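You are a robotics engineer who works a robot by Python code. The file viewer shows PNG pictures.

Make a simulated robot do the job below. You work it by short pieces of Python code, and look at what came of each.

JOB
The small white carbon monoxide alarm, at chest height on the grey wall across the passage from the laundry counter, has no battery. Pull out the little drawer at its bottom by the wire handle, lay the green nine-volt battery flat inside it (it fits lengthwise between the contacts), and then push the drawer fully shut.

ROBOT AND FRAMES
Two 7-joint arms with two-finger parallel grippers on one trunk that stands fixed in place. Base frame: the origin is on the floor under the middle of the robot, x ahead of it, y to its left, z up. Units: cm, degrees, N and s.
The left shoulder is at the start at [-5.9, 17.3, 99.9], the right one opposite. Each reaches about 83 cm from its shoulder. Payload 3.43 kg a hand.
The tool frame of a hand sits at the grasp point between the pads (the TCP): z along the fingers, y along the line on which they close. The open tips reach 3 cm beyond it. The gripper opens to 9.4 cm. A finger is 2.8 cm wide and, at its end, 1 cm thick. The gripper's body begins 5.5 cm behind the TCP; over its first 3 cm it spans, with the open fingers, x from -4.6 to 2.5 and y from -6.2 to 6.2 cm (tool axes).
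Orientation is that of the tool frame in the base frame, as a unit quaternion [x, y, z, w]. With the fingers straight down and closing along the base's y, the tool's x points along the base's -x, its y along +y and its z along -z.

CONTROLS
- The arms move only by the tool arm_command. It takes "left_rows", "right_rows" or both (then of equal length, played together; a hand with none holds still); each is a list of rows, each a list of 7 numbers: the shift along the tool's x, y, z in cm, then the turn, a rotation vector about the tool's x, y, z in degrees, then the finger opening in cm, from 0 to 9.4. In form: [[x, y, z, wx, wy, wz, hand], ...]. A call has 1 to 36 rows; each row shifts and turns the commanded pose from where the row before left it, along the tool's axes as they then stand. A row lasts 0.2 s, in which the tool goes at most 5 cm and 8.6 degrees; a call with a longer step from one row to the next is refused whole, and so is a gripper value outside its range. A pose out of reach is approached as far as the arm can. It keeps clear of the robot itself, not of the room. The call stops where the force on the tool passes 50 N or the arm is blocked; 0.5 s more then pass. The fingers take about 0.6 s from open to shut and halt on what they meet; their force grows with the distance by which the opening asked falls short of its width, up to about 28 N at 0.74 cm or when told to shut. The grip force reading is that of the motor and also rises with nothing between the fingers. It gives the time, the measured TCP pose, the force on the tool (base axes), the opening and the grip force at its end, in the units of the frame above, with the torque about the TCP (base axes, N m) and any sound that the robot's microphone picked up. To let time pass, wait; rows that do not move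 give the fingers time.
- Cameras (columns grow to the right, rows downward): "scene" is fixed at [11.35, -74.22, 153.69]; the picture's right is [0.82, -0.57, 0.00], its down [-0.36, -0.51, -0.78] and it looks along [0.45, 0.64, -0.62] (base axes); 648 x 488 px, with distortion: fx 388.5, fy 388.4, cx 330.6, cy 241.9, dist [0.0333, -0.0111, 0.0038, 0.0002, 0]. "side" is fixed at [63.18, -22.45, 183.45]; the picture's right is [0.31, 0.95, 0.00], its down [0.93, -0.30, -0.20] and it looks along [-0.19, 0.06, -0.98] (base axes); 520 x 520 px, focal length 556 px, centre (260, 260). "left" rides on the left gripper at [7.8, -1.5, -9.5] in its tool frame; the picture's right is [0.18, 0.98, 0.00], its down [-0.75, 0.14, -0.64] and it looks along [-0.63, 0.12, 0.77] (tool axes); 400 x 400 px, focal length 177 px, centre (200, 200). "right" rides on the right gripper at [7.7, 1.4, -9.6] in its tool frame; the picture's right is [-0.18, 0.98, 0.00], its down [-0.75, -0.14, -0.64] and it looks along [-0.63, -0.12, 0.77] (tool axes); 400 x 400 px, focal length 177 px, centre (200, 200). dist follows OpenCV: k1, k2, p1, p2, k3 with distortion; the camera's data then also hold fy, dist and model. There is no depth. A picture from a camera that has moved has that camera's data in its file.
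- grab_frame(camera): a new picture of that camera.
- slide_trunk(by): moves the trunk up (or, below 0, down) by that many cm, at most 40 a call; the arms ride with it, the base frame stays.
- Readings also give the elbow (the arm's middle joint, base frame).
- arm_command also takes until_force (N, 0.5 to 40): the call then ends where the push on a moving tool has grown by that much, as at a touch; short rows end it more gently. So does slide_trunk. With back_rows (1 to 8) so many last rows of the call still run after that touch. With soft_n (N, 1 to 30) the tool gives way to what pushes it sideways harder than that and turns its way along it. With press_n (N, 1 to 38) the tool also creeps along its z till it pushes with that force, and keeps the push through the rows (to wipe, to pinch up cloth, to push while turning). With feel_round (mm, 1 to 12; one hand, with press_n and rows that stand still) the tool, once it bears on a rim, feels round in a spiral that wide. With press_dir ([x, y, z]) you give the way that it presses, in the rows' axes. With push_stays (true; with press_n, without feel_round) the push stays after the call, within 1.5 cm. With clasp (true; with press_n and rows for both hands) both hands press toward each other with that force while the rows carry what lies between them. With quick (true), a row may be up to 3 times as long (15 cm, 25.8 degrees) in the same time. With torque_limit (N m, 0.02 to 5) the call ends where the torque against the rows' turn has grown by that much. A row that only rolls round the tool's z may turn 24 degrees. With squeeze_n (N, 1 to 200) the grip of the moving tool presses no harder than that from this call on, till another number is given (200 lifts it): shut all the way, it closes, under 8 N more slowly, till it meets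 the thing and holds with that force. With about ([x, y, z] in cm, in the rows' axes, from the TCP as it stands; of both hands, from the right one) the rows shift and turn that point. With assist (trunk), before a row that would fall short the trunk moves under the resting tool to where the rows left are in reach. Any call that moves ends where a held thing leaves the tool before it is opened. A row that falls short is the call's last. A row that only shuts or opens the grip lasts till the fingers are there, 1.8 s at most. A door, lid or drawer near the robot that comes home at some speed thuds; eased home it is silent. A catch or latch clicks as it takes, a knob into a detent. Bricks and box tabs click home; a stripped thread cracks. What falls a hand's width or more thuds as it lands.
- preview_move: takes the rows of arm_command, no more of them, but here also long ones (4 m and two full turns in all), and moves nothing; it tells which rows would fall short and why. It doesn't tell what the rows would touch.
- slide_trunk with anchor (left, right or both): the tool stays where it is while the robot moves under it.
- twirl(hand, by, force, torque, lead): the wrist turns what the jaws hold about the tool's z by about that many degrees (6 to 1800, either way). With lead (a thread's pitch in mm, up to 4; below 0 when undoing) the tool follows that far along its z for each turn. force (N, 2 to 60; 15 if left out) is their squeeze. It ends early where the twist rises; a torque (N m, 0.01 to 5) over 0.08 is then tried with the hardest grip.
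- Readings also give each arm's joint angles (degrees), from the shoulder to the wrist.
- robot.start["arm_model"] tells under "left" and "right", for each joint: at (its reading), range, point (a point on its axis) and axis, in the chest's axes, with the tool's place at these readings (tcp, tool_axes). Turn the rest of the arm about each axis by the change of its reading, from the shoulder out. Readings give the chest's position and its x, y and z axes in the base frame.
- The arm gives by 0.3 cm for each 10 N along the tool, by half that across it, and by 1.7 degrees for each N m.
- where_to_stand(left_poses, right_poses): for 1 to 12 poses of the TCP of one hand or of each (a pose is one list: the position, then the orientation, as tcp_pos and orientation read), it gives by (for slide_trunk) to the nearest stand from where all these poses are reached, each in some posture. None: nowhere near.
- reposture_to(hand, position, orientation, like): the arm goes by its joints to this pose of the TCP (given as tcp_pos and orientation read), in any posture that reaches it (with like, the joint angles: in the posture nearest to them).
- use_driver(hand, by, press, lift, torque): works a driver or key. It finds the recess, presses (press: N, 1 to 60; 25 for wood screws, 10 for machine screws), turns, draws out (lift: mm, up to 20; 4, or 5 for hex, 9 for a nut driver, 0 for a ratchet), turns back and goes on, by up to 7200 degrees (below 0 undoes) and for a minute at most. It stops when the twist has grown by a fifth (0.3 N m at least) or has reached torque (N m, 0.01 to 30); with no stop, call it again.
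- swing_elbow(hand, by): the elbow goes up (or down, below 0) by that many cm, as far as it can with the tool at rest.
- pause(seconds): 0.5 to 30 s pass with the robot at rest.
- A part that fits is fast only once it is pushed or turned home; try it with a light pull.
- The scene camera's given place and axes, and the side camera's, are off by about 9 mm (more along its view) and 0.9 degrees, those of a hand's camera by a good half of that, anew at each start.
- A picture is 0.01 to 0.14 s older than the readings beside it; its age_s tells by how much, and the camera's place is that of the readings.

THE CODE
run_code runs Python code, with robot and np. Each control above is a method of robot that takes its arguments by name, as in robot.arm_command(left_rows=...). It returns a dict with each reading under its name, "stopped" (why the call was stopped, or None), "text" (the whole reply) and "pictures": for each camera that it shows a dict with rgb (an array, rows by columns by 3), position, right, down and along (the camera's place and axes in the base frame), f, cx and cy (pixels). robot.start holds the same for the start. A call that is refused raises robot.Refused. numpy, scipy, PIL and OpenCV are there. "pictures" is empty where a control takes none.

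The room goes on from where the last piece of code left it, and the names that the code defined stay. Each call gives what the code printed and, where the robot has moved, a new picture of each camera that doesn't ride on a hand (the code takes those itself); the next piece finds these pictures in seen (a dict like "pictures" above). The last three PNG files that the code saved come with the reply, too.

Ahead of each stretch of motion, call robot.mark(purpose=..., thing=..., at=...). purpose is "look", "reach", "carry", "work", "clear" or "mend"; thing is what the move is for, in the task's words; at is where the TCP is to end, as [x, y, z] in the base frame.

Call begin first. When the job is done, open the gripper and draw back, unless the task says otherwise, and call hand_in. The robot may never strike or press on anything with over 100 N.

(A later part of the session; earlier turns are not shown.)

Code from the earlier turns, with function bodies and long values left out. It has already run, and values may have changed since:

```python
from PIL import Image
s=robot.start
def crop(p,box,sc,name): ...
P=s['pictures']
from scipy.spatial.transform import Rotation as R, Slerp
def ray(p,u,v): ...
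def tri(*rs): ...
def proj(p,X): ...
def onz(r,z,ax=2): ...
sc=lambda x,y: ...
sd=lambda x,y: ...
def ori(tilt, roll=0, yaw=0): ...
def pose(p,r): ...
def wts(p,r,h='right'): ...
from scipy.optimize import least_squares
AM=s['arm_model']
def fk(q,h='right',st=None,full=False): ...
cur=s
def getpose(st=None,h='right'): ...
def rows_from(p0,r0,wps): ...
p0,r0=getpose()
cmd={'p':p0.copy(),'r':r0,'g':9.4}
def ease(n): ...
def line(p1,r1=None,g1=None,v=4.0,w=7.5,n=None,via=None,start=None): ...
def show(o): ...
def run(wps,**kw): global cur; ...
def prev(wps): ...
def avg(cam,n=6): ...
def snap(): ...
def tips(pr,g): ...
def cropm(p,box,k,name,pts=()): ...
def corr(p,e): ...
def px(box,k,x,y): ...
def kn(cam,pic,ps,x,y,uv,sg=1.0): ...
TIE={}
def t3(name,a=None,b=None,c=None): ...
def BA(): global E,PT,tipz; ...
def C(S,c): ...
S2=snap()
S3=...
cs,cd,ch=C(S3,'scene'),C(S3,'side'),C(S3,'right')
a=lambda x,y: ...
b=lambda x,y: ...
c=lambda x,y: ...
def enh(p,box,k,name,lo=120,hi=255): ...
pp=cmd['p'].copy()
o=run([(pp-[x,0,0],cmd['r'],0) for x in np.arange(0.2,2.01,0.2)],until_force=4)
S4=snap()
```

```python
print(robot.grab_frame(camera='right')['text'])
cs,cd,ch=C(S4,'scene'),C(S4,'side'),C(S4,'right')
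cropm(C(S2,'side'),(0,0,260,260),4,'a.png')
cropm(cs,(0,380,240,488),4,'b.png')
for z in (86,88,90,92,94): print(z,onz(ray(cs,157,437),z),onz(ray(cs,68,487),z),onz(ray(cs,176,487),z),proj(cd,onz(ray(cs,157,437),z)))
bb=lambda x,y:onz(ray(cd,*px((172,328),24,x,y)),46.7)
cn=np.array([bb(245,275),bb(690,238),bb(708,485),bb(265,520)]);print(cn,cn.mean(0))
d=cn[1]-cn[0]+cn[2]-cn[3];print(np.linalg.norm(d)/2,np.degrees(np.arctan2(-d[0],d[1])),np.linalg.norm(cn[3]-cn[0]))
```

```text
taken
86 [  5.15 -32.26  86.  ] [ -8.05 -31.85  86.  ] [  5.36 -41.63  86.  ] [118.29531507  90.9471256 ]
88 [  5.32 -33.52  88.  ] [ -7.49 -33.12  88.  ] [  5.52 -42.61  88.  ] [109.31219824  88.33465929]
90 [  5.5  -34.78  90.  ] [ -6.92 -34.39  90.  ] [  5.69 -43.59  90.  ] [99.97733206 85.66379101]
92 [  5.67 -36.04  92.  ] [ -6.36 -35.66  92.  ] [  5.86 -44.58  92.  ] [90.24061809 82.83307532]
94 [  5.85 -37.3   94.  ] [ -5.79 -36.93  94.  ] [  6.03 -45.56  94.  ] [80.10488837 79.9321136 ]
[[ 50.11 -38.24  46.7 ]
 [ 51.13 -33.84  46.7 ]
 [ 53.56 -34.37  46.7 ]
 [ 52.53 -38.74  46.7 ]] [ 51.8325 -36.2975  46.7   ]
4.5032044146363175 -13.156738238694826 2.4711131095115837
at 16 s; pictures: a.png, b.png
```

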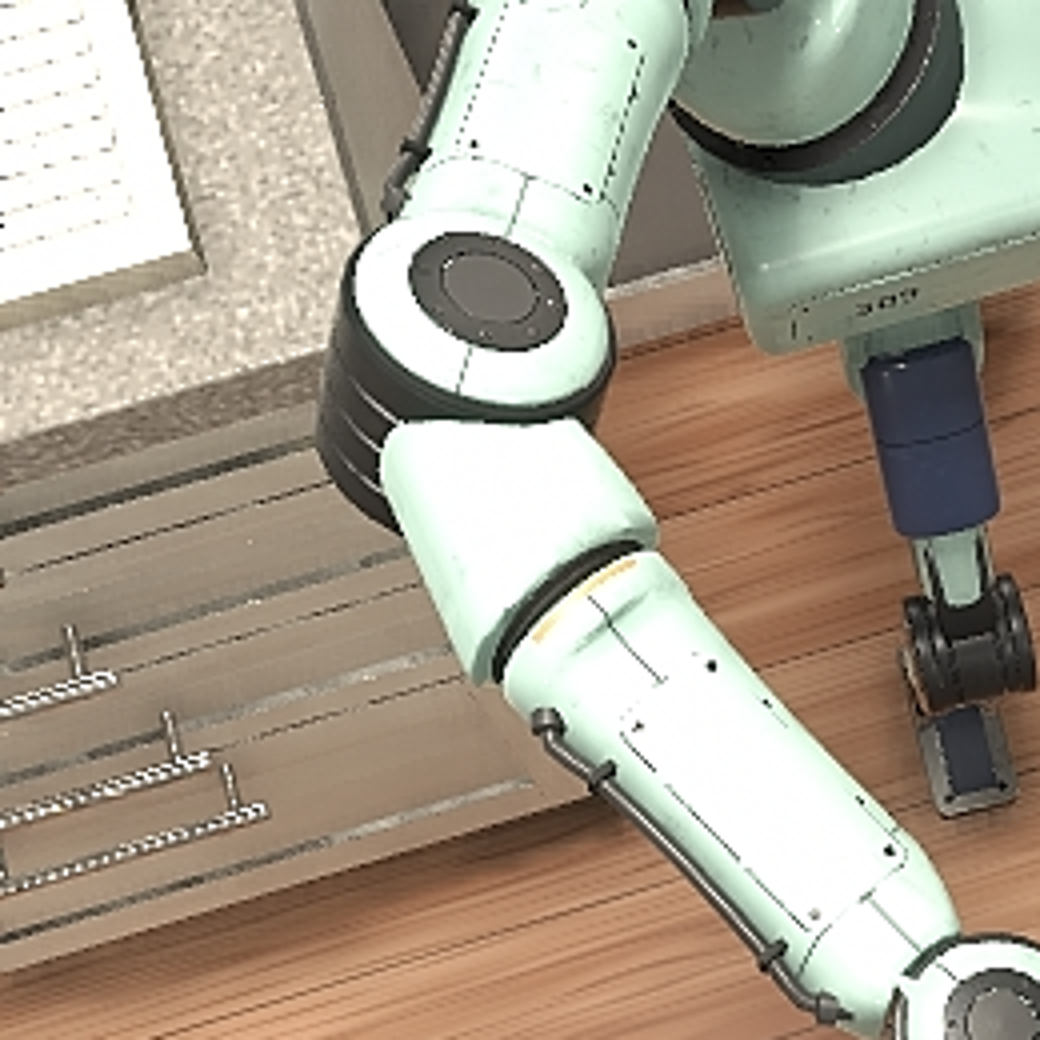

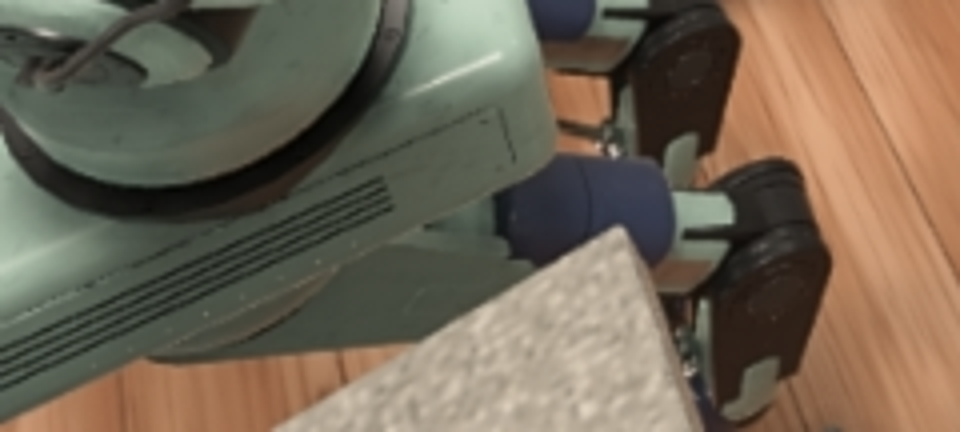

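```python
TILT=43
CORN=np.array([1.4,0,2.92])
rp=ori(TILT,0,-13.2); pick=np.array([51.83,-36.4,45.55])-rp.apply(CORN);print(pick)
for dz in (20,15,10,6,3,0):
    print(dz,end=' ');prev([([57,-19.95,111.8],cmd['r'],2.4),(pick+[0,0,dz],rp,7)])
def ik_all(p,r,st,q0):
    out=[]
    lo=np.array(AM['right']['range'])[:,0];hi=np.array(AM['right']['range'])[:,1]
    for q3 in range(-30,150,15):
        def f(x):
            q=np.r_[x[:2],q3,x[2:]];pp,rr=fk(q,st=st)
            return np.r_[pp-p,(rr*r.inv()).as_rotvec()*20]
        idx=[0,1,3,4,5,6]
        o=least_squares(f,np.array(q0)[idx],bounds=(lo[idx],hi[idx]))
        q=np.r_[o.x[:2],q3,o.x[2:]]
        print(q.round(0),round(np.linalg.norm(o.fun),2),fk(q,st=st,full=True)[2][3].round(1))
ik_all(pick,rp,cur,[0,100,40,50,0,20,0])
```

```text
[ 50.88802344 -36.17906139  48.64035051]
20 every row is in reach
15 every row is in reach
10 every row is in reach
6 every row is in reach
3 every row is in reach
0 every row is in reach
[ 14.  90. -30.  54. -19. -21.  28.] 0.0 [ 23.6 -25.   89.1]
[ 20.  88. -15.  54. -13. -19.   6.] 0.0 [ 22.8 -28.   89.4]
[ 27.  87.   0.  54.  -5. -18. -17.] 0.0 [ 21.5 -30.7  89. ]
[ 34.  88.  15.  54.   4. -18. -42.] 0.0 [ 19.8 -33.   88. ]
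[  40.   90.   30.   53. -164.   19.  111.] 0.31 [ 18.  -34.6  86.5]
[  47.   95.   45.   54. -162.   21.   92.] 0.0 [ 15.7 -35.8  84.2]
[  51.  101.   60.   54. -159.   24.   72.] 0.0 [ 13.6 -35.9  81.8]
[  54.  108.   75.   54. -158.   27.   54.] 0.0 [ 11.7 -35.   79.2]
[  55.  115.   90.   54. -160.   30.   39.] 0.0 [ 10.4 -33.3  76.8]
[  50.  118.  105.   45. -152.   32.   18.] 1.82 [ 12.1 -31.1  76.7]
[  41.  118.  120.   30. -147.   28.    2.] 3.33 [ 15.3 -28.4  78. ]
[  35.  118.  135.   20. -150.   23.   -9.] 3.7 [ 17.  -26.9  79.1]
at 16 s; pictures: scene, side
```

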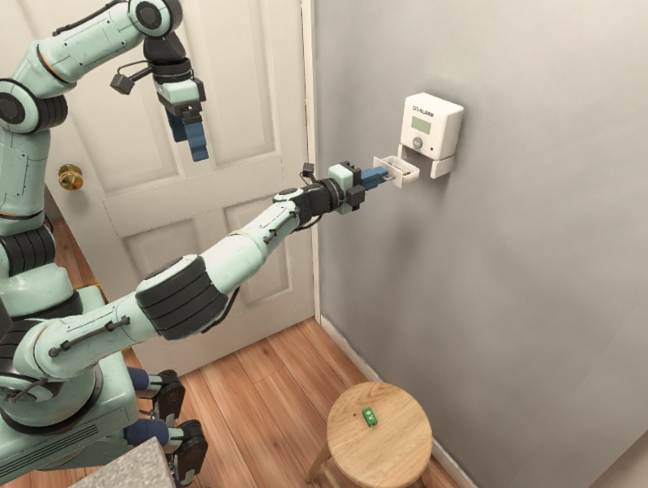

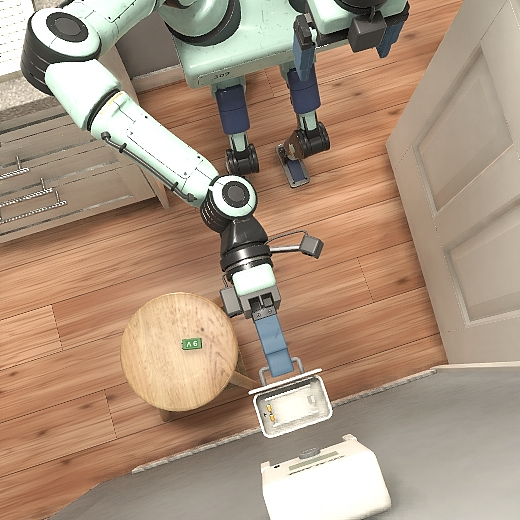

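```python
def jac(q,st):
    p,r=fk(q,st=st);J=np.zeros((6,7))
    for i in range(7):
        qq=np.array(q,float);qq[i]+=0.01;p2,r2=fk(qq,st=st)
        J[:,i]=np.r_[p2-p,(r2*r.inv()).as_rotvec()*20]/0.01
    return p,r,J
def sim(q,wps,st,W=np.ones(7)):
    q=np.array(q,float);out=[]
    for p,r,g in wps:
        for _ in range(3):
            pp,rr,J=jac(q,st);e=np.r_[p-pp,(r*rr.inv()).as_rotvec()*20]
            q=q+W*(np.linalg.pinv(J*W)@e)
        out.append(q.copy())
    return out
w0=line([63.5,-19.6,113.1],ori(90,90),3.0,w=8.3,start=(p0,r0,9.4))
print(sim(s['right_joint angles'],w0,s)[-1].round(1),'actual [32.6, 40.2, 62.4, 84.5, 20.0, -35.8, 15.1]')
def clear(q,st):
    pts=fk(q,st=st,full=True)[2];m=1e9
    for a_,b_ in((1,3),(3,5)):
        for u in np.linspace(0,1,20):
            X=pts[a_]*(1-u)+pts[b_]*u
            m=min(m,np.linalg.norm(np.maximum(X-[5.6,-34.6,90],0)))
    return round(m,1),pts[3].round(1)
w1=line([57.5,-19.95,111.75],g1=2.6,n=4,start=(cmd['p'],cmd['r'],2.4))
pre=pick+[0,0,4]-2.0*rp.apply([0,0,1])
w2=line(pre,rp,7,v=4.8,via=[[56,-21,100],[78,-32,85]],start=w1[-1])
for wp,q in zip(w1+w2,sim(cur['right_joint angles'],w1+w2,cur)): print(wp[0].round(1),q.round(0),clear(q,cur))
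```

```text
[ 34.5  43.1  67.7  84.2  21.2 -36.9   9.3] actual [32.6, 40.2, 62.4, 84.5, 20.0, -35.8, 15.1]
[ 60.8 -20.  111.7] [ 38.  37.  64.  93.  16. -39.  21.] (np.float64(18.9), array([ 15.1, -35.5, 116.6]))
[ 59.4 -19.9 111.7] [ 40.  36.  65.  97.  16. -41.  23.] (np.float64(19.0), array([ 14.2, -35.9, 117.3]))
[ 58.1 -20.  111.7] [ 43.  34.  67. 100.  16. -42.  24.] (np.float64(19.0), array([ 13.2, -36.2, 118. ]))
[ 57.5 -20.  111.8] [ 44.  33.  68. 102.  16. -43.  25.] (np.float64(19.1), array([ 12.8, -36.3, 118.3]))
[ 57.5 -20.  111.3] [ 44.  33.  67. 102.  15. -42.  25.] (np.float64(19.1), array([ 12.8, -36.4, 118.2]))
[ 57.4 -20.2 110.1] [ 44.  34.  67. 103.  14. -42.  24.] (np.float64(19.0), array([ 12.9, -36.6, 117.9]))
[ 57.7 -20.5 108.2] [ 44.  35.  65. 103.  13. -41.  23.] (np.float64(18.8), array([ 13.1, -36.9, 117.3]))
[ 58.3 -21.2 105.8] [ 44.  37.  63. 102.  11. -39.  21.] (np.float64(18.6), array([ 13.7, -37.2, 116.3]))
[ 59.3 -22.  103. ] [ 43.  39.  60.  99.   9. -36.  18.] (np.float64(18.3), array([ 14.5, -37.4, 115.1]))
[ 60.6 -23.2  99.8] [ 42.  42.  56.  95.   7. -32.  15.] (np.float64(17.9), array([ 15.4, -37.5, 113.6]))
[ 61.9 -24.5  96.3] [ 40.  45.  52.  90.   5. -27.  11.] (np.float64(17.4), array([ 16.5, -37.3, 112. ]))
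[ 63.1 -26.   92.5] [ 38.  48.  47.  85.   4. -22.   7.] (np.float64(16.7), array([ 17.6, -37. , 110.2]))
[ 63.9 -27.5  88.4] [ 36.  52.  43.  79.   2. -18.   4.] (np.float64(16.0), array([ 18.7, -36.6, 108.3]))
[ 64.2 -29.   84. ] [ 35.  56.  38.  74.  -0. -14.   0.] (np.float64(15.2), array([ 19.6, -36.2, 106.3]))
[ 63.8 -30.4  79.6] [ 34.  59.  34.  71.  -2. -12.  -3.] (np.float64(14.5), array([ 20.3, -35.9, 104.4]))
[ 62.8 -31.7  75.3] [ 33.  62.  30.  68.  -4. -11.  -5.] (np.float64(13.8), array([ 20.7, -35.6, 102.7]))
[ 61.3 -32.7  71.2] [ 33.  64.  26.  67.  -6. -11.  -8.] (np.float64(13.3), array([ 20.9, -35.4, 101.3]))
[ 59.5 -33.6  67.5] [ 32.  66.  21.  68.  -6. -13. -10.] (np.float64(12.9), array([ 21.1, -35.2, 100.2]))
[ 57.5 -34.3  64.1] [ 31.  68.  17.  68.  -6. -15. -12.] (np.float64(12.6), array([ 21.4, -34.8,  99.2]))
[ 55.5 -34.8  61.2] [ 30.  69.  12.  70.  -6. -17. -14.] (np.float64(12.4), array([ 21.6, -34.4,  98.4]))
[ 53.6 -35.2  58.8] [ 29.  71.   8.  71.  -5. -19. -16.] (np.float64(12.4), array([ 21.8, -33.9,  97.6]))
[ 51.9 -35.5  56.8] [ 28.  72.   5.  71.  -4. -21. -18.] (np.float64(12.3), array([ 22.1, -33.4,  96.9]))
[ 50.7 -35.7  55.3] [ 27.  73.   2.  72.  -3. -23. -19.] (np.float64(12.3), array([ 22.2, -33. ,  96.4]))
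[ 49.8 -35.8  54.4] [ 27.  74.   1.  72.  -2. -24. -20.] (np.float64(12.3), array([ 22.3, -32.7,  96. ]))
[ 49.6 -35.9  54.1] [ 26.  74.   0.  73.  -2. -24. -20.] (np.float64(12.3), array([ 22.4, -32.6,  95.8]))
at 16 s; pictures: none, as the robot has not moved
```

```python
w1=[(cmd['p'].copy(),cmd['r'],2.4)]*2+line([57.5,-19.95,111.75],g1=2.6,n=4,start=(cmd['p'],cmd['r'],2.4))
pre=pick+[0,0,3.0]-2.0*rp.apply([0,0,1])
w2=line(pre,rp,7,v=4.8,via=[[56,-21,100],[68,-32,82]],start=w1[-1])
print(len(w2),min(clear(q,cur)[0] for q in sim(cur['right_joint angles'],w1+w2,cur)))
if prev(w1+w2):
    robot.mark(purpose='clear',thing='wire handle of the drawer',at=[57.5,-19.95,111.75])
    o=run(w1)
    if not o['stopped']:
        robot.mark(purpose='reach',thing='green nine-volt battery',at=[float(x) for x in pre])
        o=run(w2)
        S5=snap();T=tips(S5['pose'],S5['g'])
        cropm(C(S5,'scene'),(320,360,420,450),10,'a.png',T)
        cropm(C(S5,'side'),(150,290,230,370),12,'b.png',T)
        cropm(C(S5,'right'),(60,20,340,260),4,'c.png',list(cn))
```

```text
20 11.8
every row is in reach
stopped: None
  t 18.6
  right_tcp_pos [57.52, -19.93, 111.59]
  right_orientation [0.499, 0.499, 0.501, 0.501]
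  right_ft_force [-0.4, -0.2, -0.5]
  right_torque [0.03, 0.02, 0.03]
  right_gripper_width 2.42
  right_finger_force 0.0
  right_joint angles [43.4, 33.4, 67.3, 101.8, 14.9, -42.8, 25.5]
  right_elbow [12.71, -36.05, 118.41]
  right joints allow a turn about the tool's z of [250.0, -360.0]
  trunk travel left (down, up) [-27.6, 6.0]
  chest position [-8.95, -0.05, 100.29]
  chest axes [[0.9892, 0.0, -0.1465], [0.0, 1.0, 0.0], [0.1465, 0.0, 0.9892]]
stopped: None
  t 22.9
  right_tcp_pos [49.58, -35.87, 53.01]
  right_orientation [0.108, 0.924, -0.042, 0.365]
  right_ft_force [-0.4, 0.1, 0.2]
  right_torque [-0.01, -0.01, 0.0]
  right_gripper_width 6.98
  right_finger_force 0.0
  right_joint angles [26.9, 76.0, 0.6, 70.4, -2.4, -24.2, -20.0]
  right_elbow [22.09, -32.79, 94.93]
  right joints allow a turn about the tool's z of [320.0, -270.0]
  trunk travel left (down, up) [-27.6, 6.0]
  chest position [-8.94, 0.01, 100.23]
  chest axes [[0.9891, 0.0, -0.1472], [0.0, 1.0, 0.0], [0.1472, 0.0, 0.9891]]
at 23 s; pictures: scene, side, a.png, b.png, c.png
```

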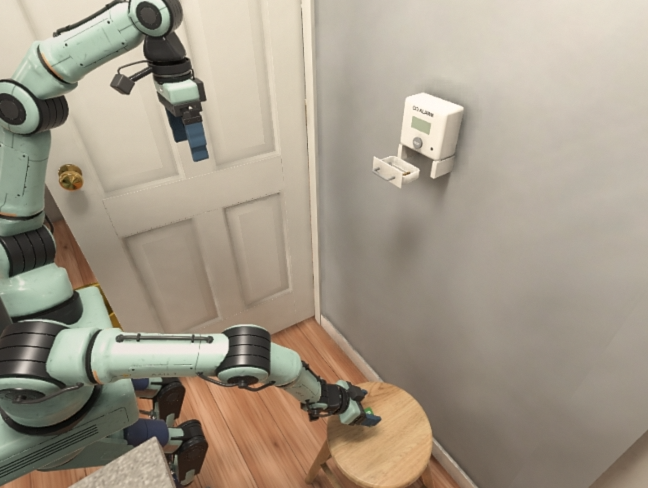

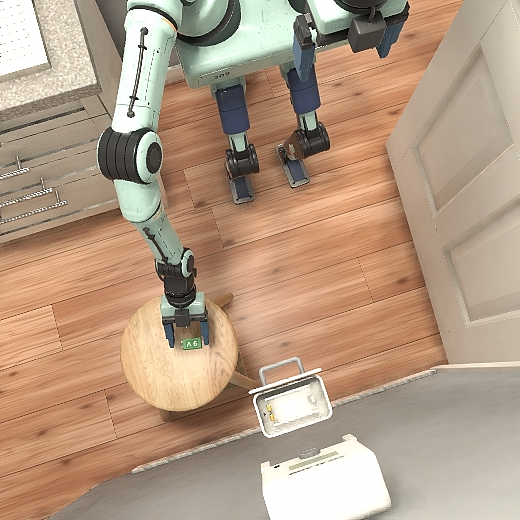

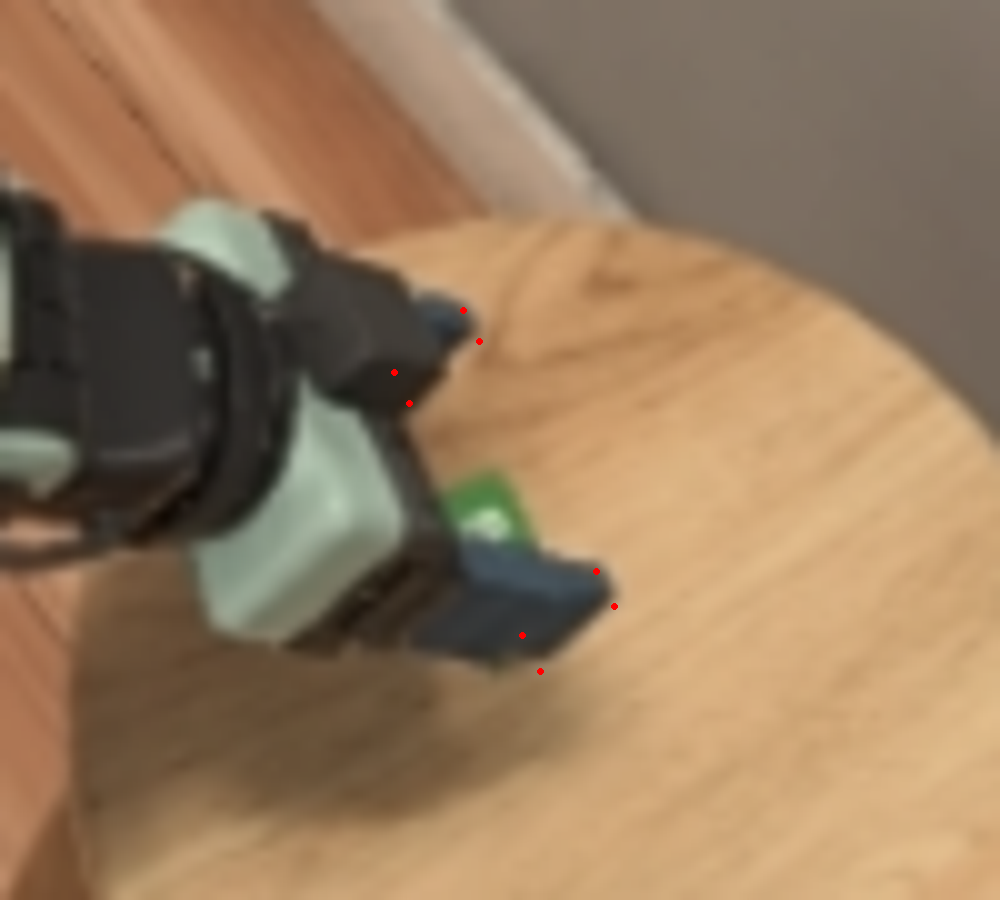

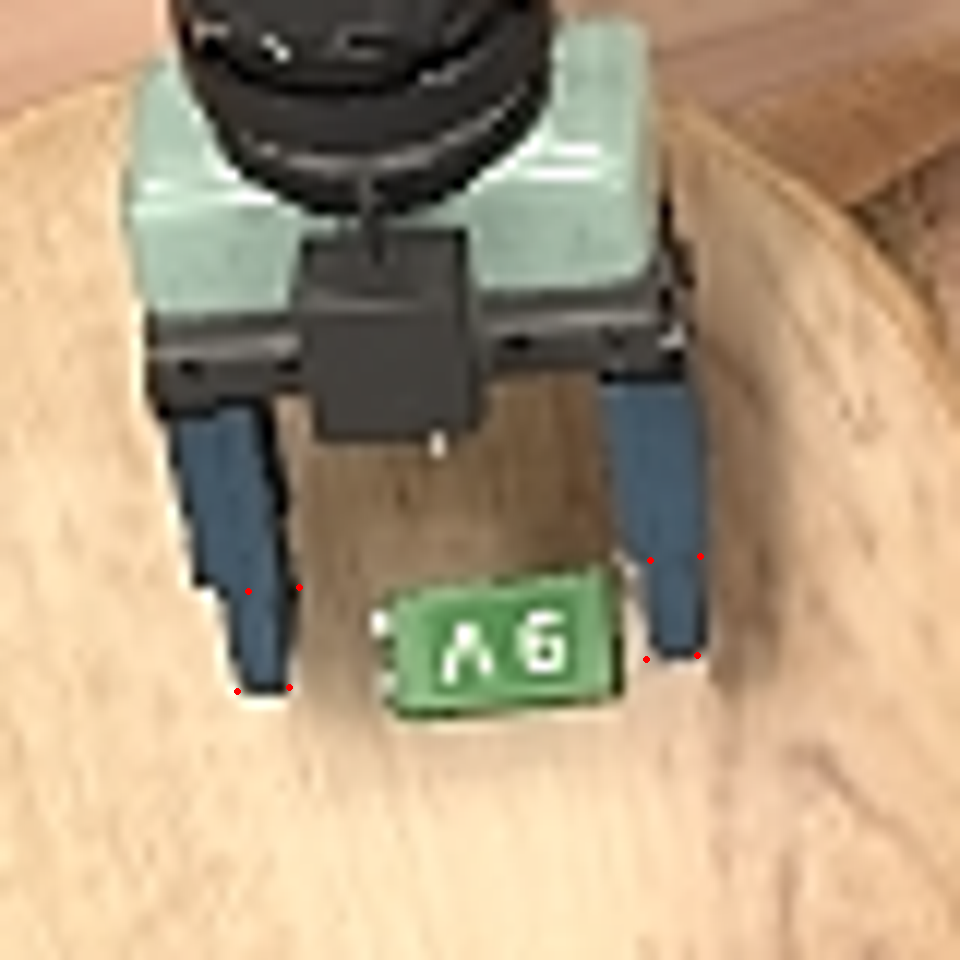

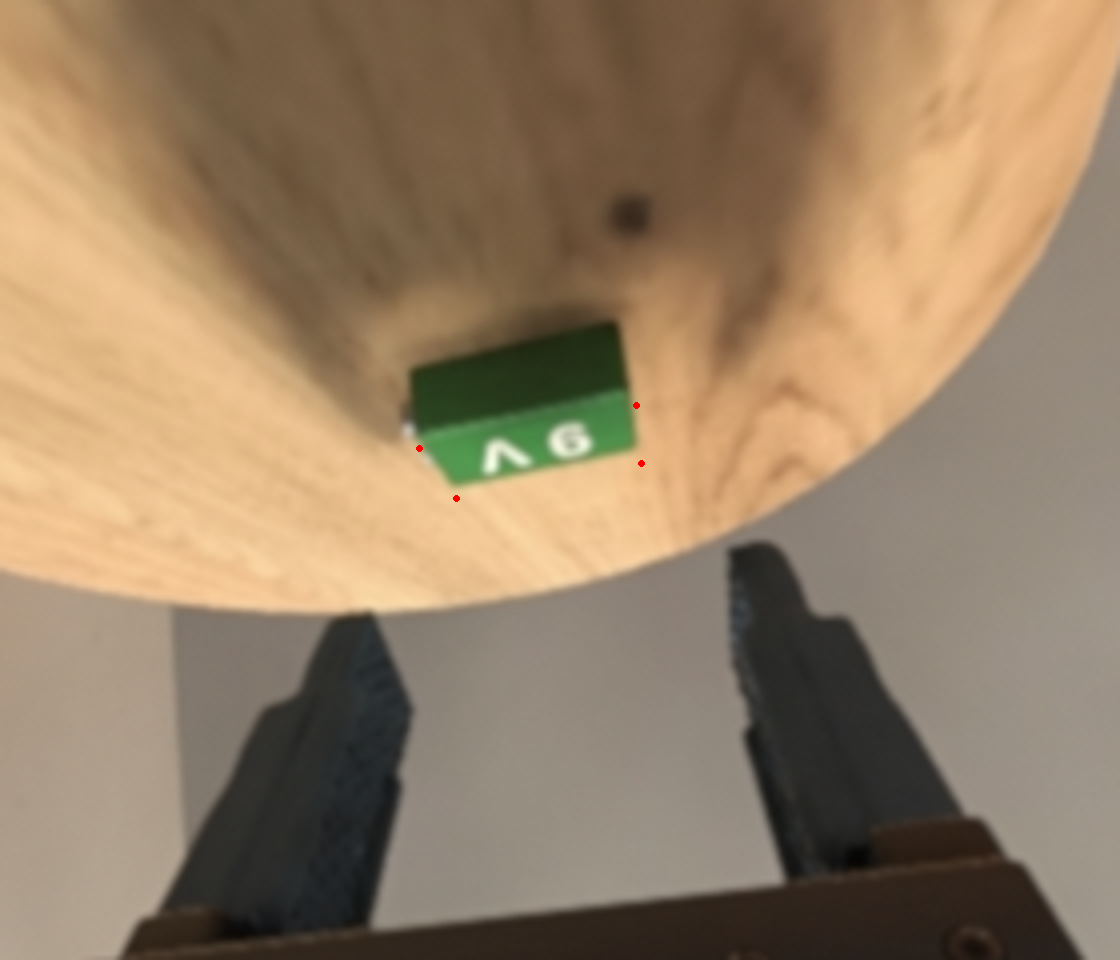

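```python
b=(150,290)
for (x,y),uv in {(-1.4,-4.49):(238,697),(-1.4,-3.49):(290,694),(-1.4,3.49):(655,663),(-1.4,4.49):(708,658)}.items(): kn('side',P['side'],S5['pose'],x,y,px(b,12,*uv),0.6)
b=(320,360)
for (x,y),uv in {(-1.4,-4.49):(618,598),(1.4,-4.49):(537,660),(-1.4,-3.49):(600,563)}.items(): kn('scene',P['scene'],S5['pose'],x,y,px(b,10,*uv),0.8)
b=(60,20)
for (x,y),uv in {(1.4,-3.49):(372,610),(1.4,-4.49):(325,620),(-1.4,-3.49):(414,708),(1.4,3.49):(727,547),(1.4,4.49):(778,538)}.items(): kn('right',S5['right'],S5['pose'],x,y,px(b,4,*uv),1)
TIE['knot'].append(('right',S5['right'],px(b,4,630,216)))
TIE['batt'].append(('right',S5['right'],px(b,4,536,441)))
for n,h,sdd in (('b0',(419,434),(245,275)),('b1',(629,389),(690,238)),('b2',(638,447),(708,485)),('b3',(456,486),(265,520))):
    TIE[n]=[('right',S5['right'],px(b,4,*h)),('side',P['side'],px((172,328),24,*sdd))]
for n,h in (('button',(802,520)),('led',(793,716)),('rootL',(437,410)),('cornR',(501,783))): TIE[n].append(('right',S2['right'],px((120,80),6,*h)))
for n,h in (('button',(688,359)),('led',(693,499))): TIE[n].append(('right',S4['right'],px((100,60),5,*h)))
BA()
ch=C(S5,'right');zs=PT['knot'][2]
print(onz(ray(ch,*px(b,4,410,369)),zs),onz(ray(ch,*px(b,4,617,320)),zs))
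cn=np.array([PT['b%d'%i] for i in range(4)]);d=cn[1]-cn[0]+cn[2]-cn[3];print(cn.mean(0),np.linalg.norm(d)/2,np.degrees(np.arctan2(-d[0],d[1])),np.linalg.norm(cn[3]-cn[0]))
cropm(ch,(145,85,235,155),12,'c.png',list(cn))
```

```text
[[ 0.3   0.22 -0.68 -0.75  0.15  0.32]
 [-0.01  0.2   0.05 -0.   -0.08 -0.14]
 [ 0.06 -0.28 -0.15  0.04 -0.22 -0.04]] 2.8610176334040047 rms 0.44516085609382555 1.9206654688516829
rootR [ 73.46 -22.43 111.82]
rootL [ 73.46 -17.41 111.74]
cornR [ 71.56 -22.39 111.68]
cornL [ 71.52 -17.43 111.75]
button [ 73.39 -19.9  116.39]
led [ 73.93 -23.93 116.42]
drawBR [ 73.6  -24.64 110.06]
drawBL [ 73.58 -15.29 109.95]
batt [ 51.68 -36.27  46.45]
knot [ 48.88 -33.07  44.71]
b0 [ 49.95 -38.17  46.51]
b1 [ 50.91 -33.91  46.47]
b2 [ 53.36 -34.38  46.41]
b3 [ 52.37 -38.68  46.51]
[ 50.36 -38.44  44.71] [ 51.24 -34.01  44.71]
[ 51.64564145 -36.2859631   46.47243784] 4.385698316009314 -12.845303452301287 2.4696078599334004
at 23 s; pictures: c.png
```

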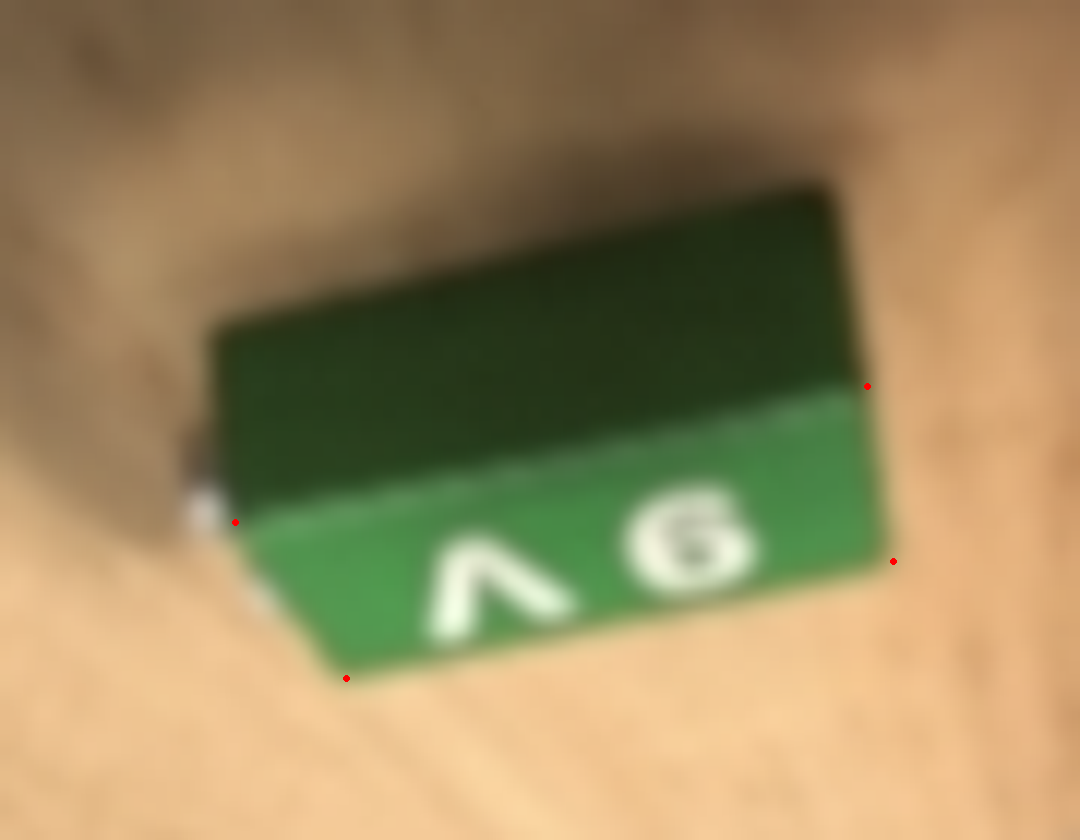

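```python
rp=ori(TILT,0,-12.7)
bc=np.array([51.66,-36.28,46.47])+R.from_euler('z',-12.7,degrees=True).apply([0.08,-0.15,0])
pick=bc+[0,0,-1.25]-rp.apply(CORN);print(pick)
robot.mark(purpose='reach',thing='green nine-volt battery',at=[float(x) for x in pick])
o=run(line(pick,rp,6.4,n=10,via=[pick+[0,0,1.8]]),until_force=5)
S6=snap();T=tips(S6['pose'],S6['g'])
cropm(C(S6,'scene'),(320,370,420,460),10,'a.png')
cropm(C(S6,'side'),(150,290,230,370),12,'b.png')
cropm(C(S6,'right'),(120,100,290,240),6,'c.png',list(cn))
```

```text
[ 50.76119711 -36.23120787  48.31035051]
stopped: None
  t 25.8
  right_tcp_pos [50.74, -36.08, 48.42]
  right_orientation [0.104, 0.925, -0.04, 0.364]
  right_ft_force [-0.3, 0.4, 0.1]
  right_torque [-0.01, 0.01, 0.0]
  right_gripper_width 6.41
  right_finger_force 0.1
  right_joint angles [28.3, 86.9, 2.0, 53.6, -5.6, -18.1, -19.2]
  right_elbow [21.12, -31.15, 88.69]
  right joints allow a turn about the tool's z of [320.0, -270.0]
  trunk travel left (down, up) [-27.6, 6.0]
  chest position [-8.94, 0.01, 100.23]
  chest axes [[0.9891, 0.0, -0.1472], [0.0, 1.0, 0.0], [0.1472, 0.0, 0.9891]]
at 26 s; pictures: scene, side, a.png, b.png, c.png
```

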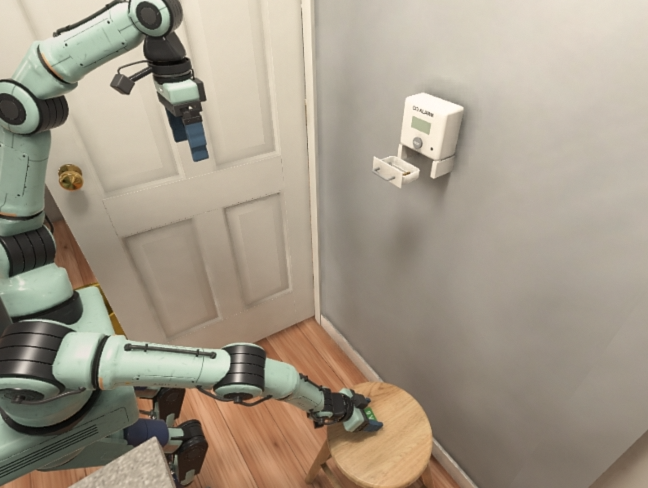

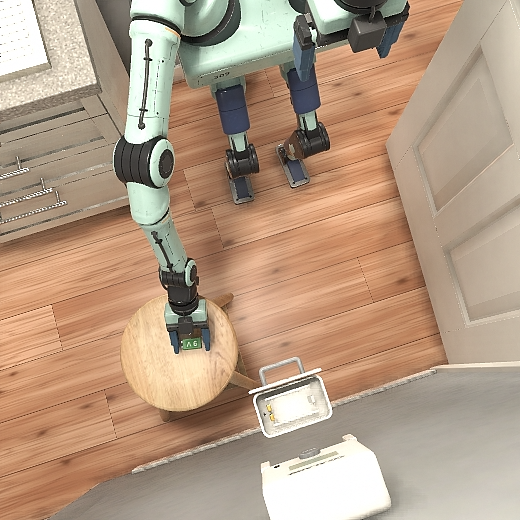

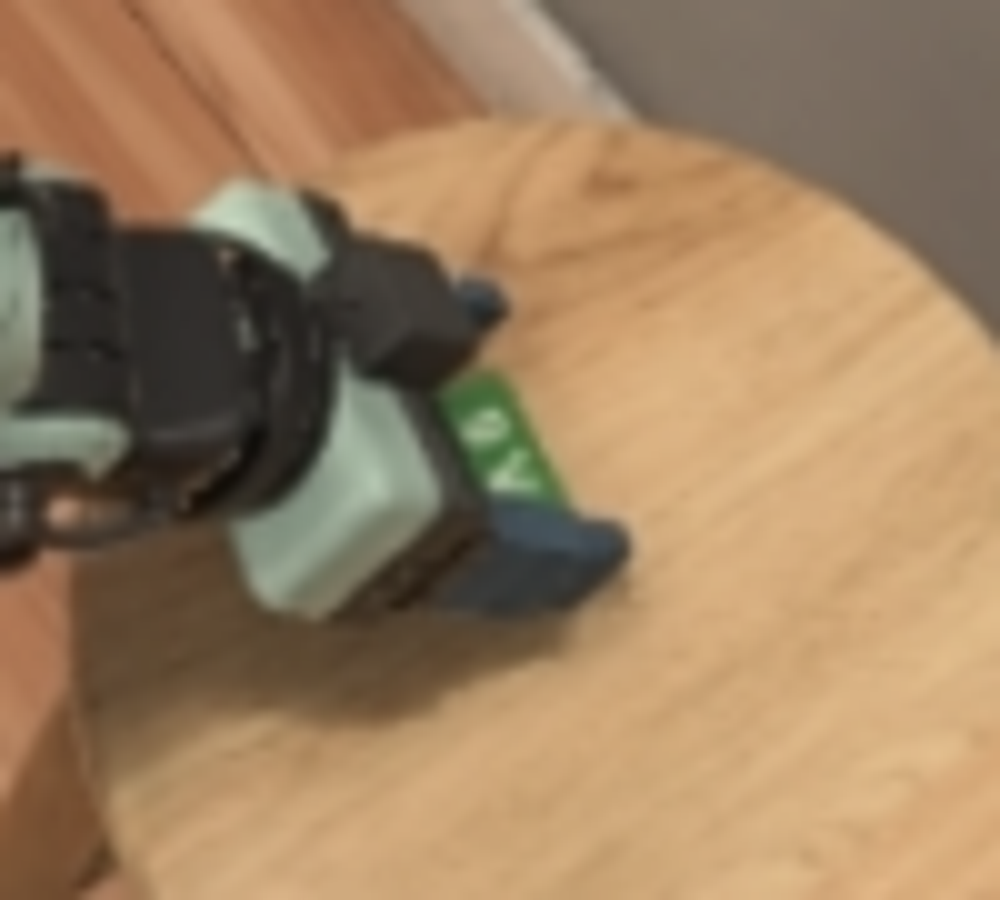

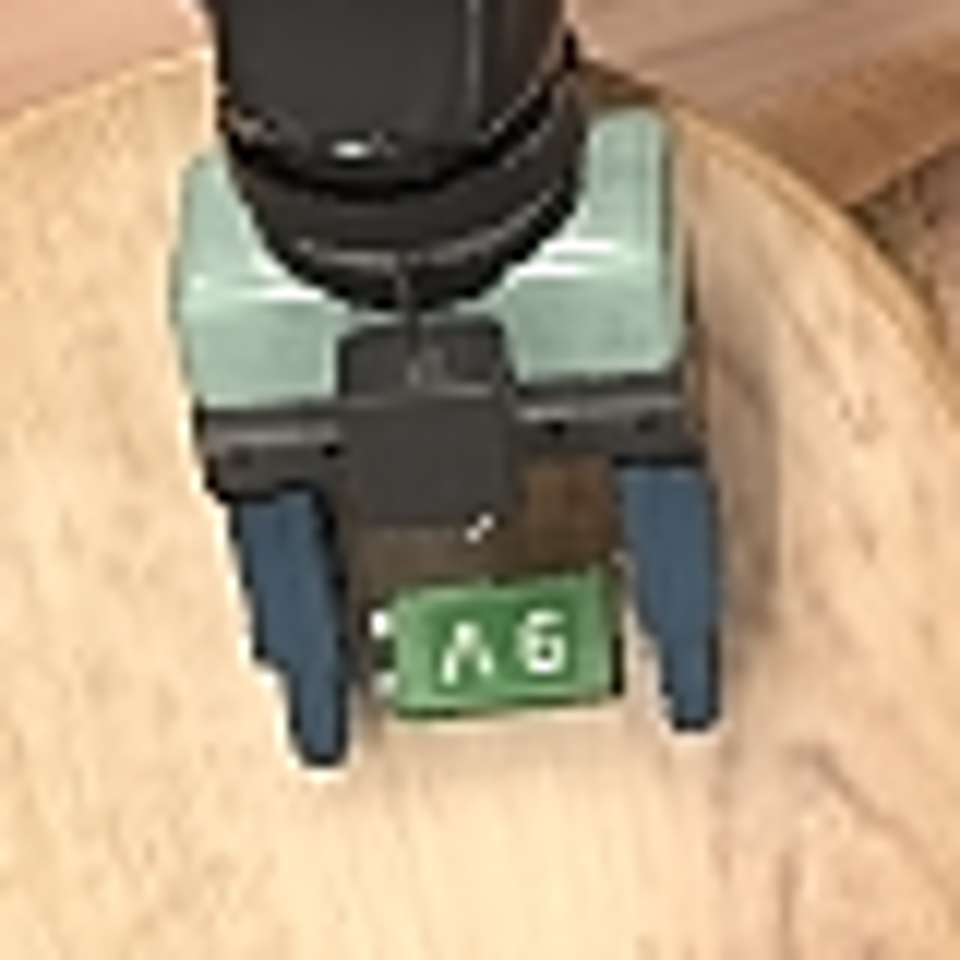

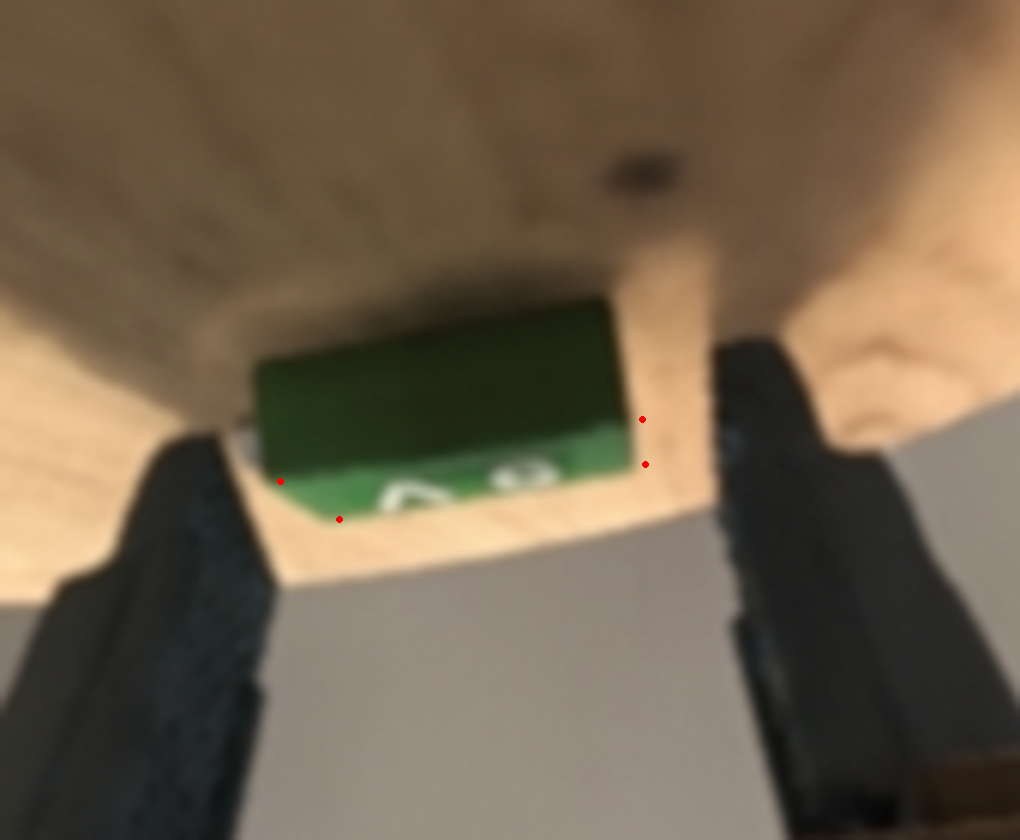

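```python
pk=pick+rp.apply([0,-0.2,0])+[0,0,-0.1]
robot.mark(purpose='reach',thing='green nine-volt battery',at=[float(x) for x in pk])
o=run([((pick+pk)/2,rp,6.0),(pk,rp,5.6),(pk,rp,5.2),(pk,rp,0),(pk,rp,0)],squeeze_n=16)
S7=snap()
cropm(C(S7,'scene'),(320,370,420,460),10,'a.png')
cropm(C(S7,'side'),(150,290,230,370),12,'b.png')
cropm(C(S7,'right'),(120,100,290,240),6,'c.png',list(cn))
```

```text
stopped: None
  t 27.5
  right_tcp_pos [50.75, -36.25, 48.14]
  right_orientation [0.104, 0.925, -0.04, 0.364]
  right_ft_force [0.2, 0.4, 1.0]
  right_mean force [-0.4, -0.28, -0.16]
  right_torque [-0.02, -0.02, 0.0]
  right_gripper_width 4.83
  right_finger_force 16.1
  right_joint angles [28.8, 87.4, 2.4, 52.8, -6.3, -17.7, -19.0]
  right_elbow [21.18, -31.23, 88.33]
  right joints allow a turn about the tool's z of [320.0, -270.0]
  trunk travel left (down, up) [-27.6, 6.0]
  chest position [-8.94, 0.01, 100.23]
  chest axes [[0.9891, 0.0, -0.1472], [0.0, 1.0, 0.0], [0.1472, 0.0, 0.9891]]
at 28 s; pictures: scene, side, a.png, b.png, c.png
```

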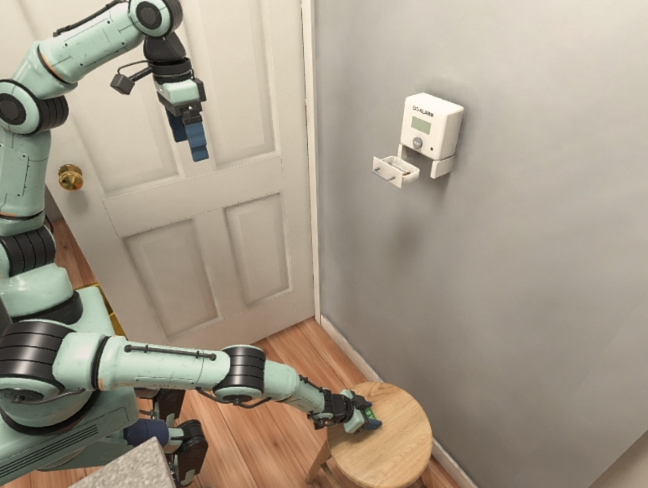

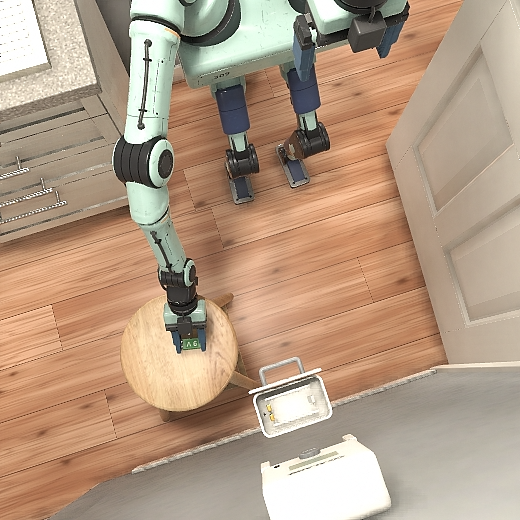

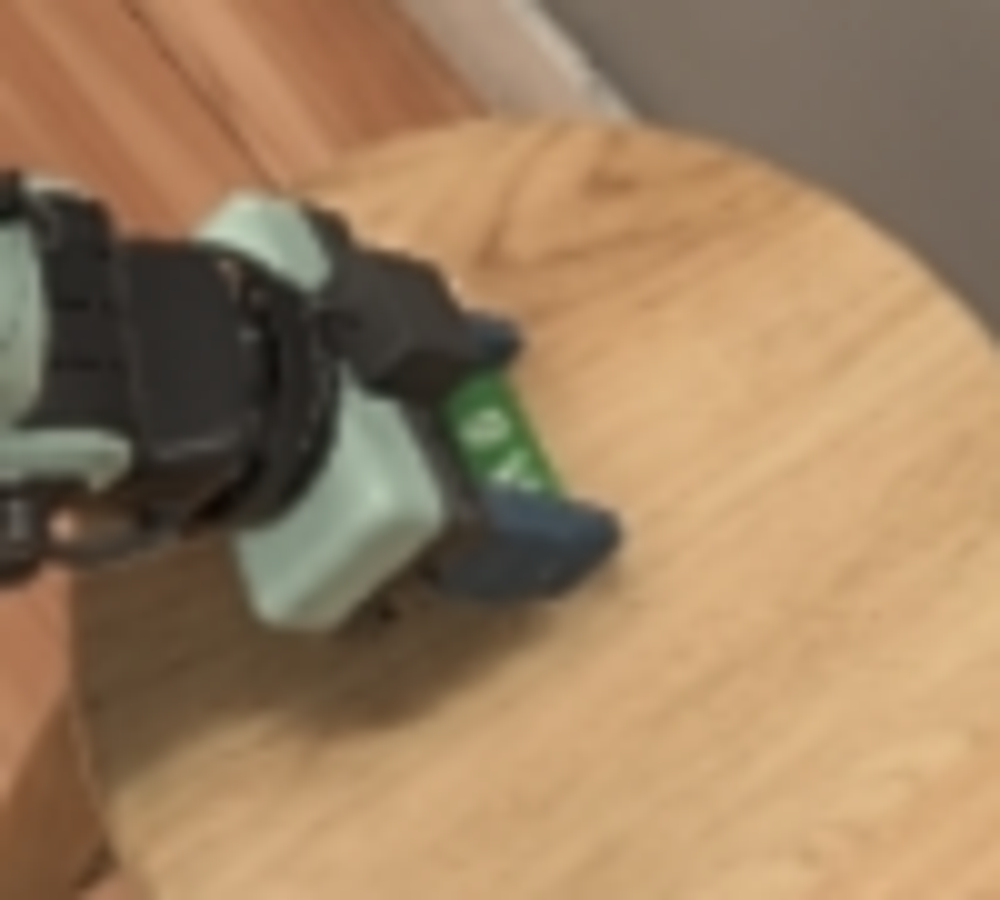

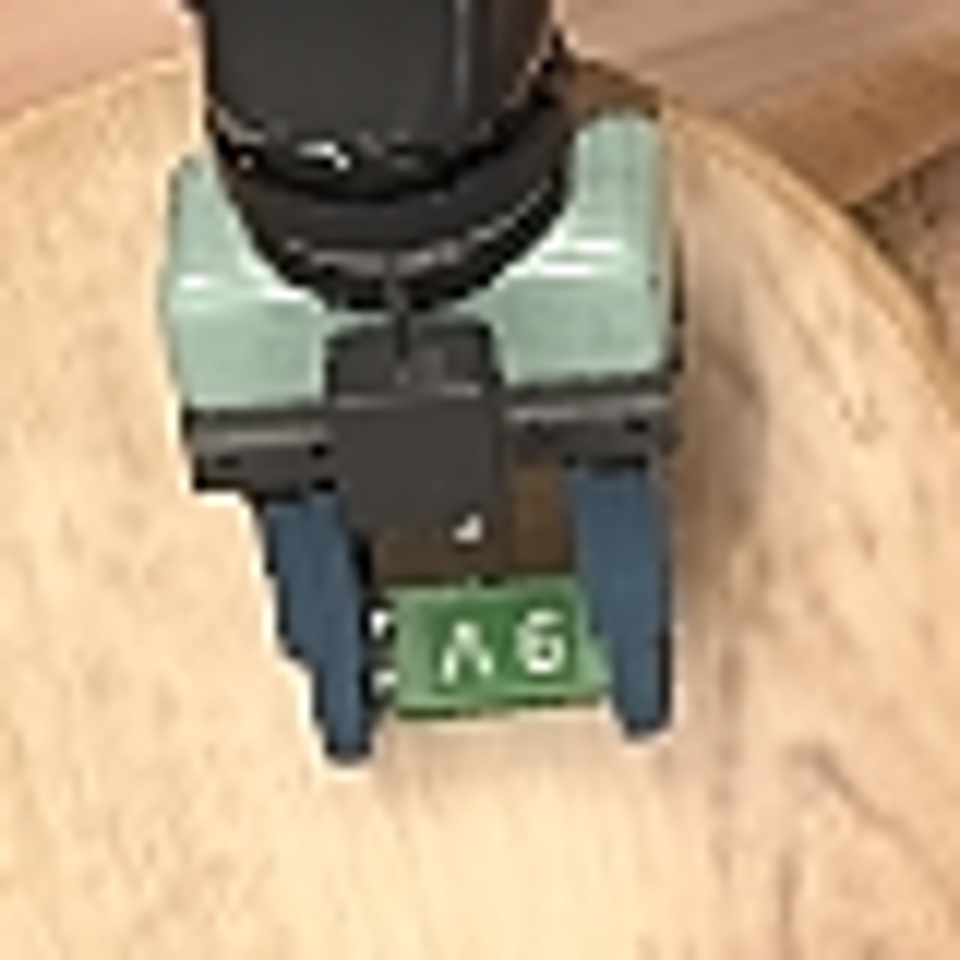

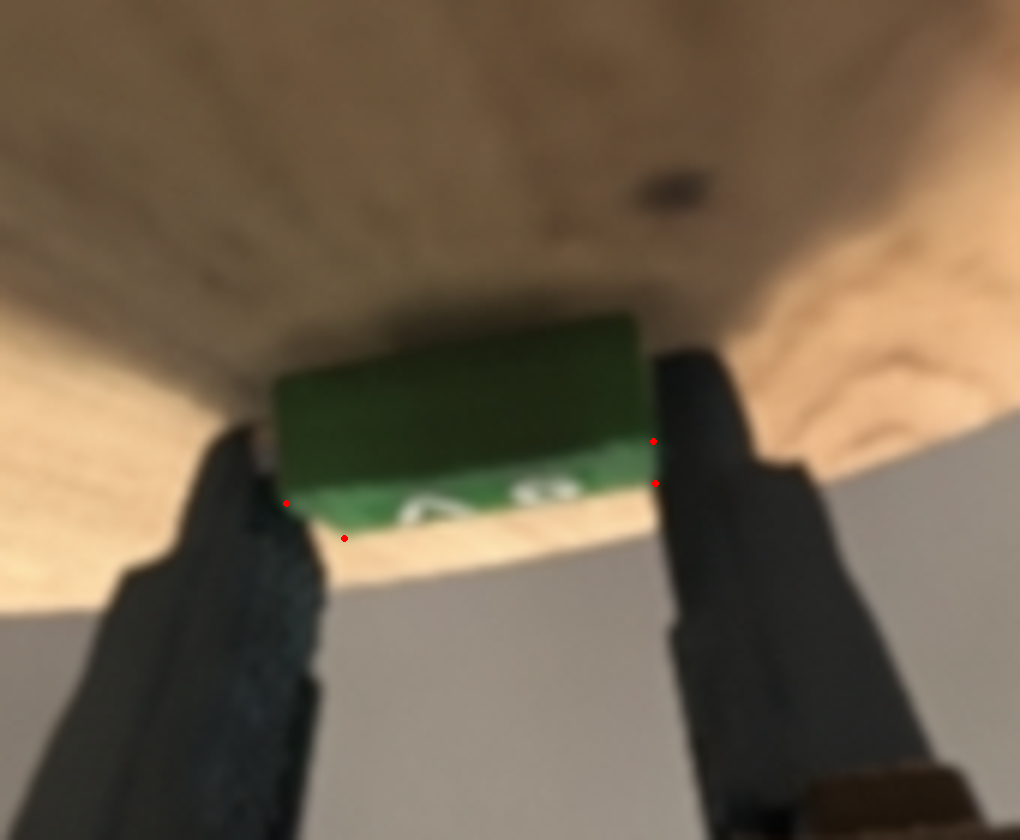

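```python
pg,rg=S7['pose']
BT=rg.inv().apply(np.array([51.66,-36.28,46.47-0.86])-pg);print('battery body centre in tool',BT)
rq=ori(TILT,0,0)
up=np.array([55.5,-20.0,113.0])
w=line(up,rq,0,v=4.6,via=[[50.8,-36.2,66],[64,-26,88]])
qs=sim(cur['right_joint angles'],w,cur)
mc=min(clear(q,cur)[0] for q in qs);print(len(w),mc,qs[-1].round(0),max(p[0] for p,_,_ in w if p[2]>100))
if mc>9 and prev(w):
    robot.mark(purpose='carry',thing='green nine-volt battery',at=[float(x) for x in up])
    o=run(w)
    S8=snap()
    cropm(C(S8,'scene'),(320,120,450,210),8,'a.png')
    cropm(C(S8,'side'),(220,270,350,450),6,'b.png')
    cropm(C(S8,'right'),(120,100,290,240),6,'c.png')
```

```text
battery body centre in tool [1.06961799 0.16789053 2.46122533]
23 10.5 [-45.  26. -51.  68.   4.  42.  -5.] 57.950505633379116
every row is in reach
stopped: None
  t 32.5
  right_tcp_pos [55.62, -19.91, 112.84]
  right_orientation [0.001, 0.931, 0.001, 0.366]
  right_ft_force [-0.6, -0.3, -1.2]
  right_torque [-0.03, -0.01, 0.01]
  right_gripper_width 4.83
  right_finger_force 16.4
  right_joint angles [-44.3, 25.7, -50.5, 68.9, 3.2, 41.7, -4.5]
  right_elbow [11.39, -18.32, 127.04]
  right joints allow a turn about the tool's z of [200.0, -190.0]
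  trunk travel left (down, up) [-27.6, 6.0]
  chest position [-8.97, 0.05, 100.3]
  chest axes [[0.9892, 0.0, -0.1463], [0.0, 1.0, 0.0], [0.1463, 0.0, 0.9892]]
at 33 s; pictures: scene, side, a.png, b.png, c.png
```

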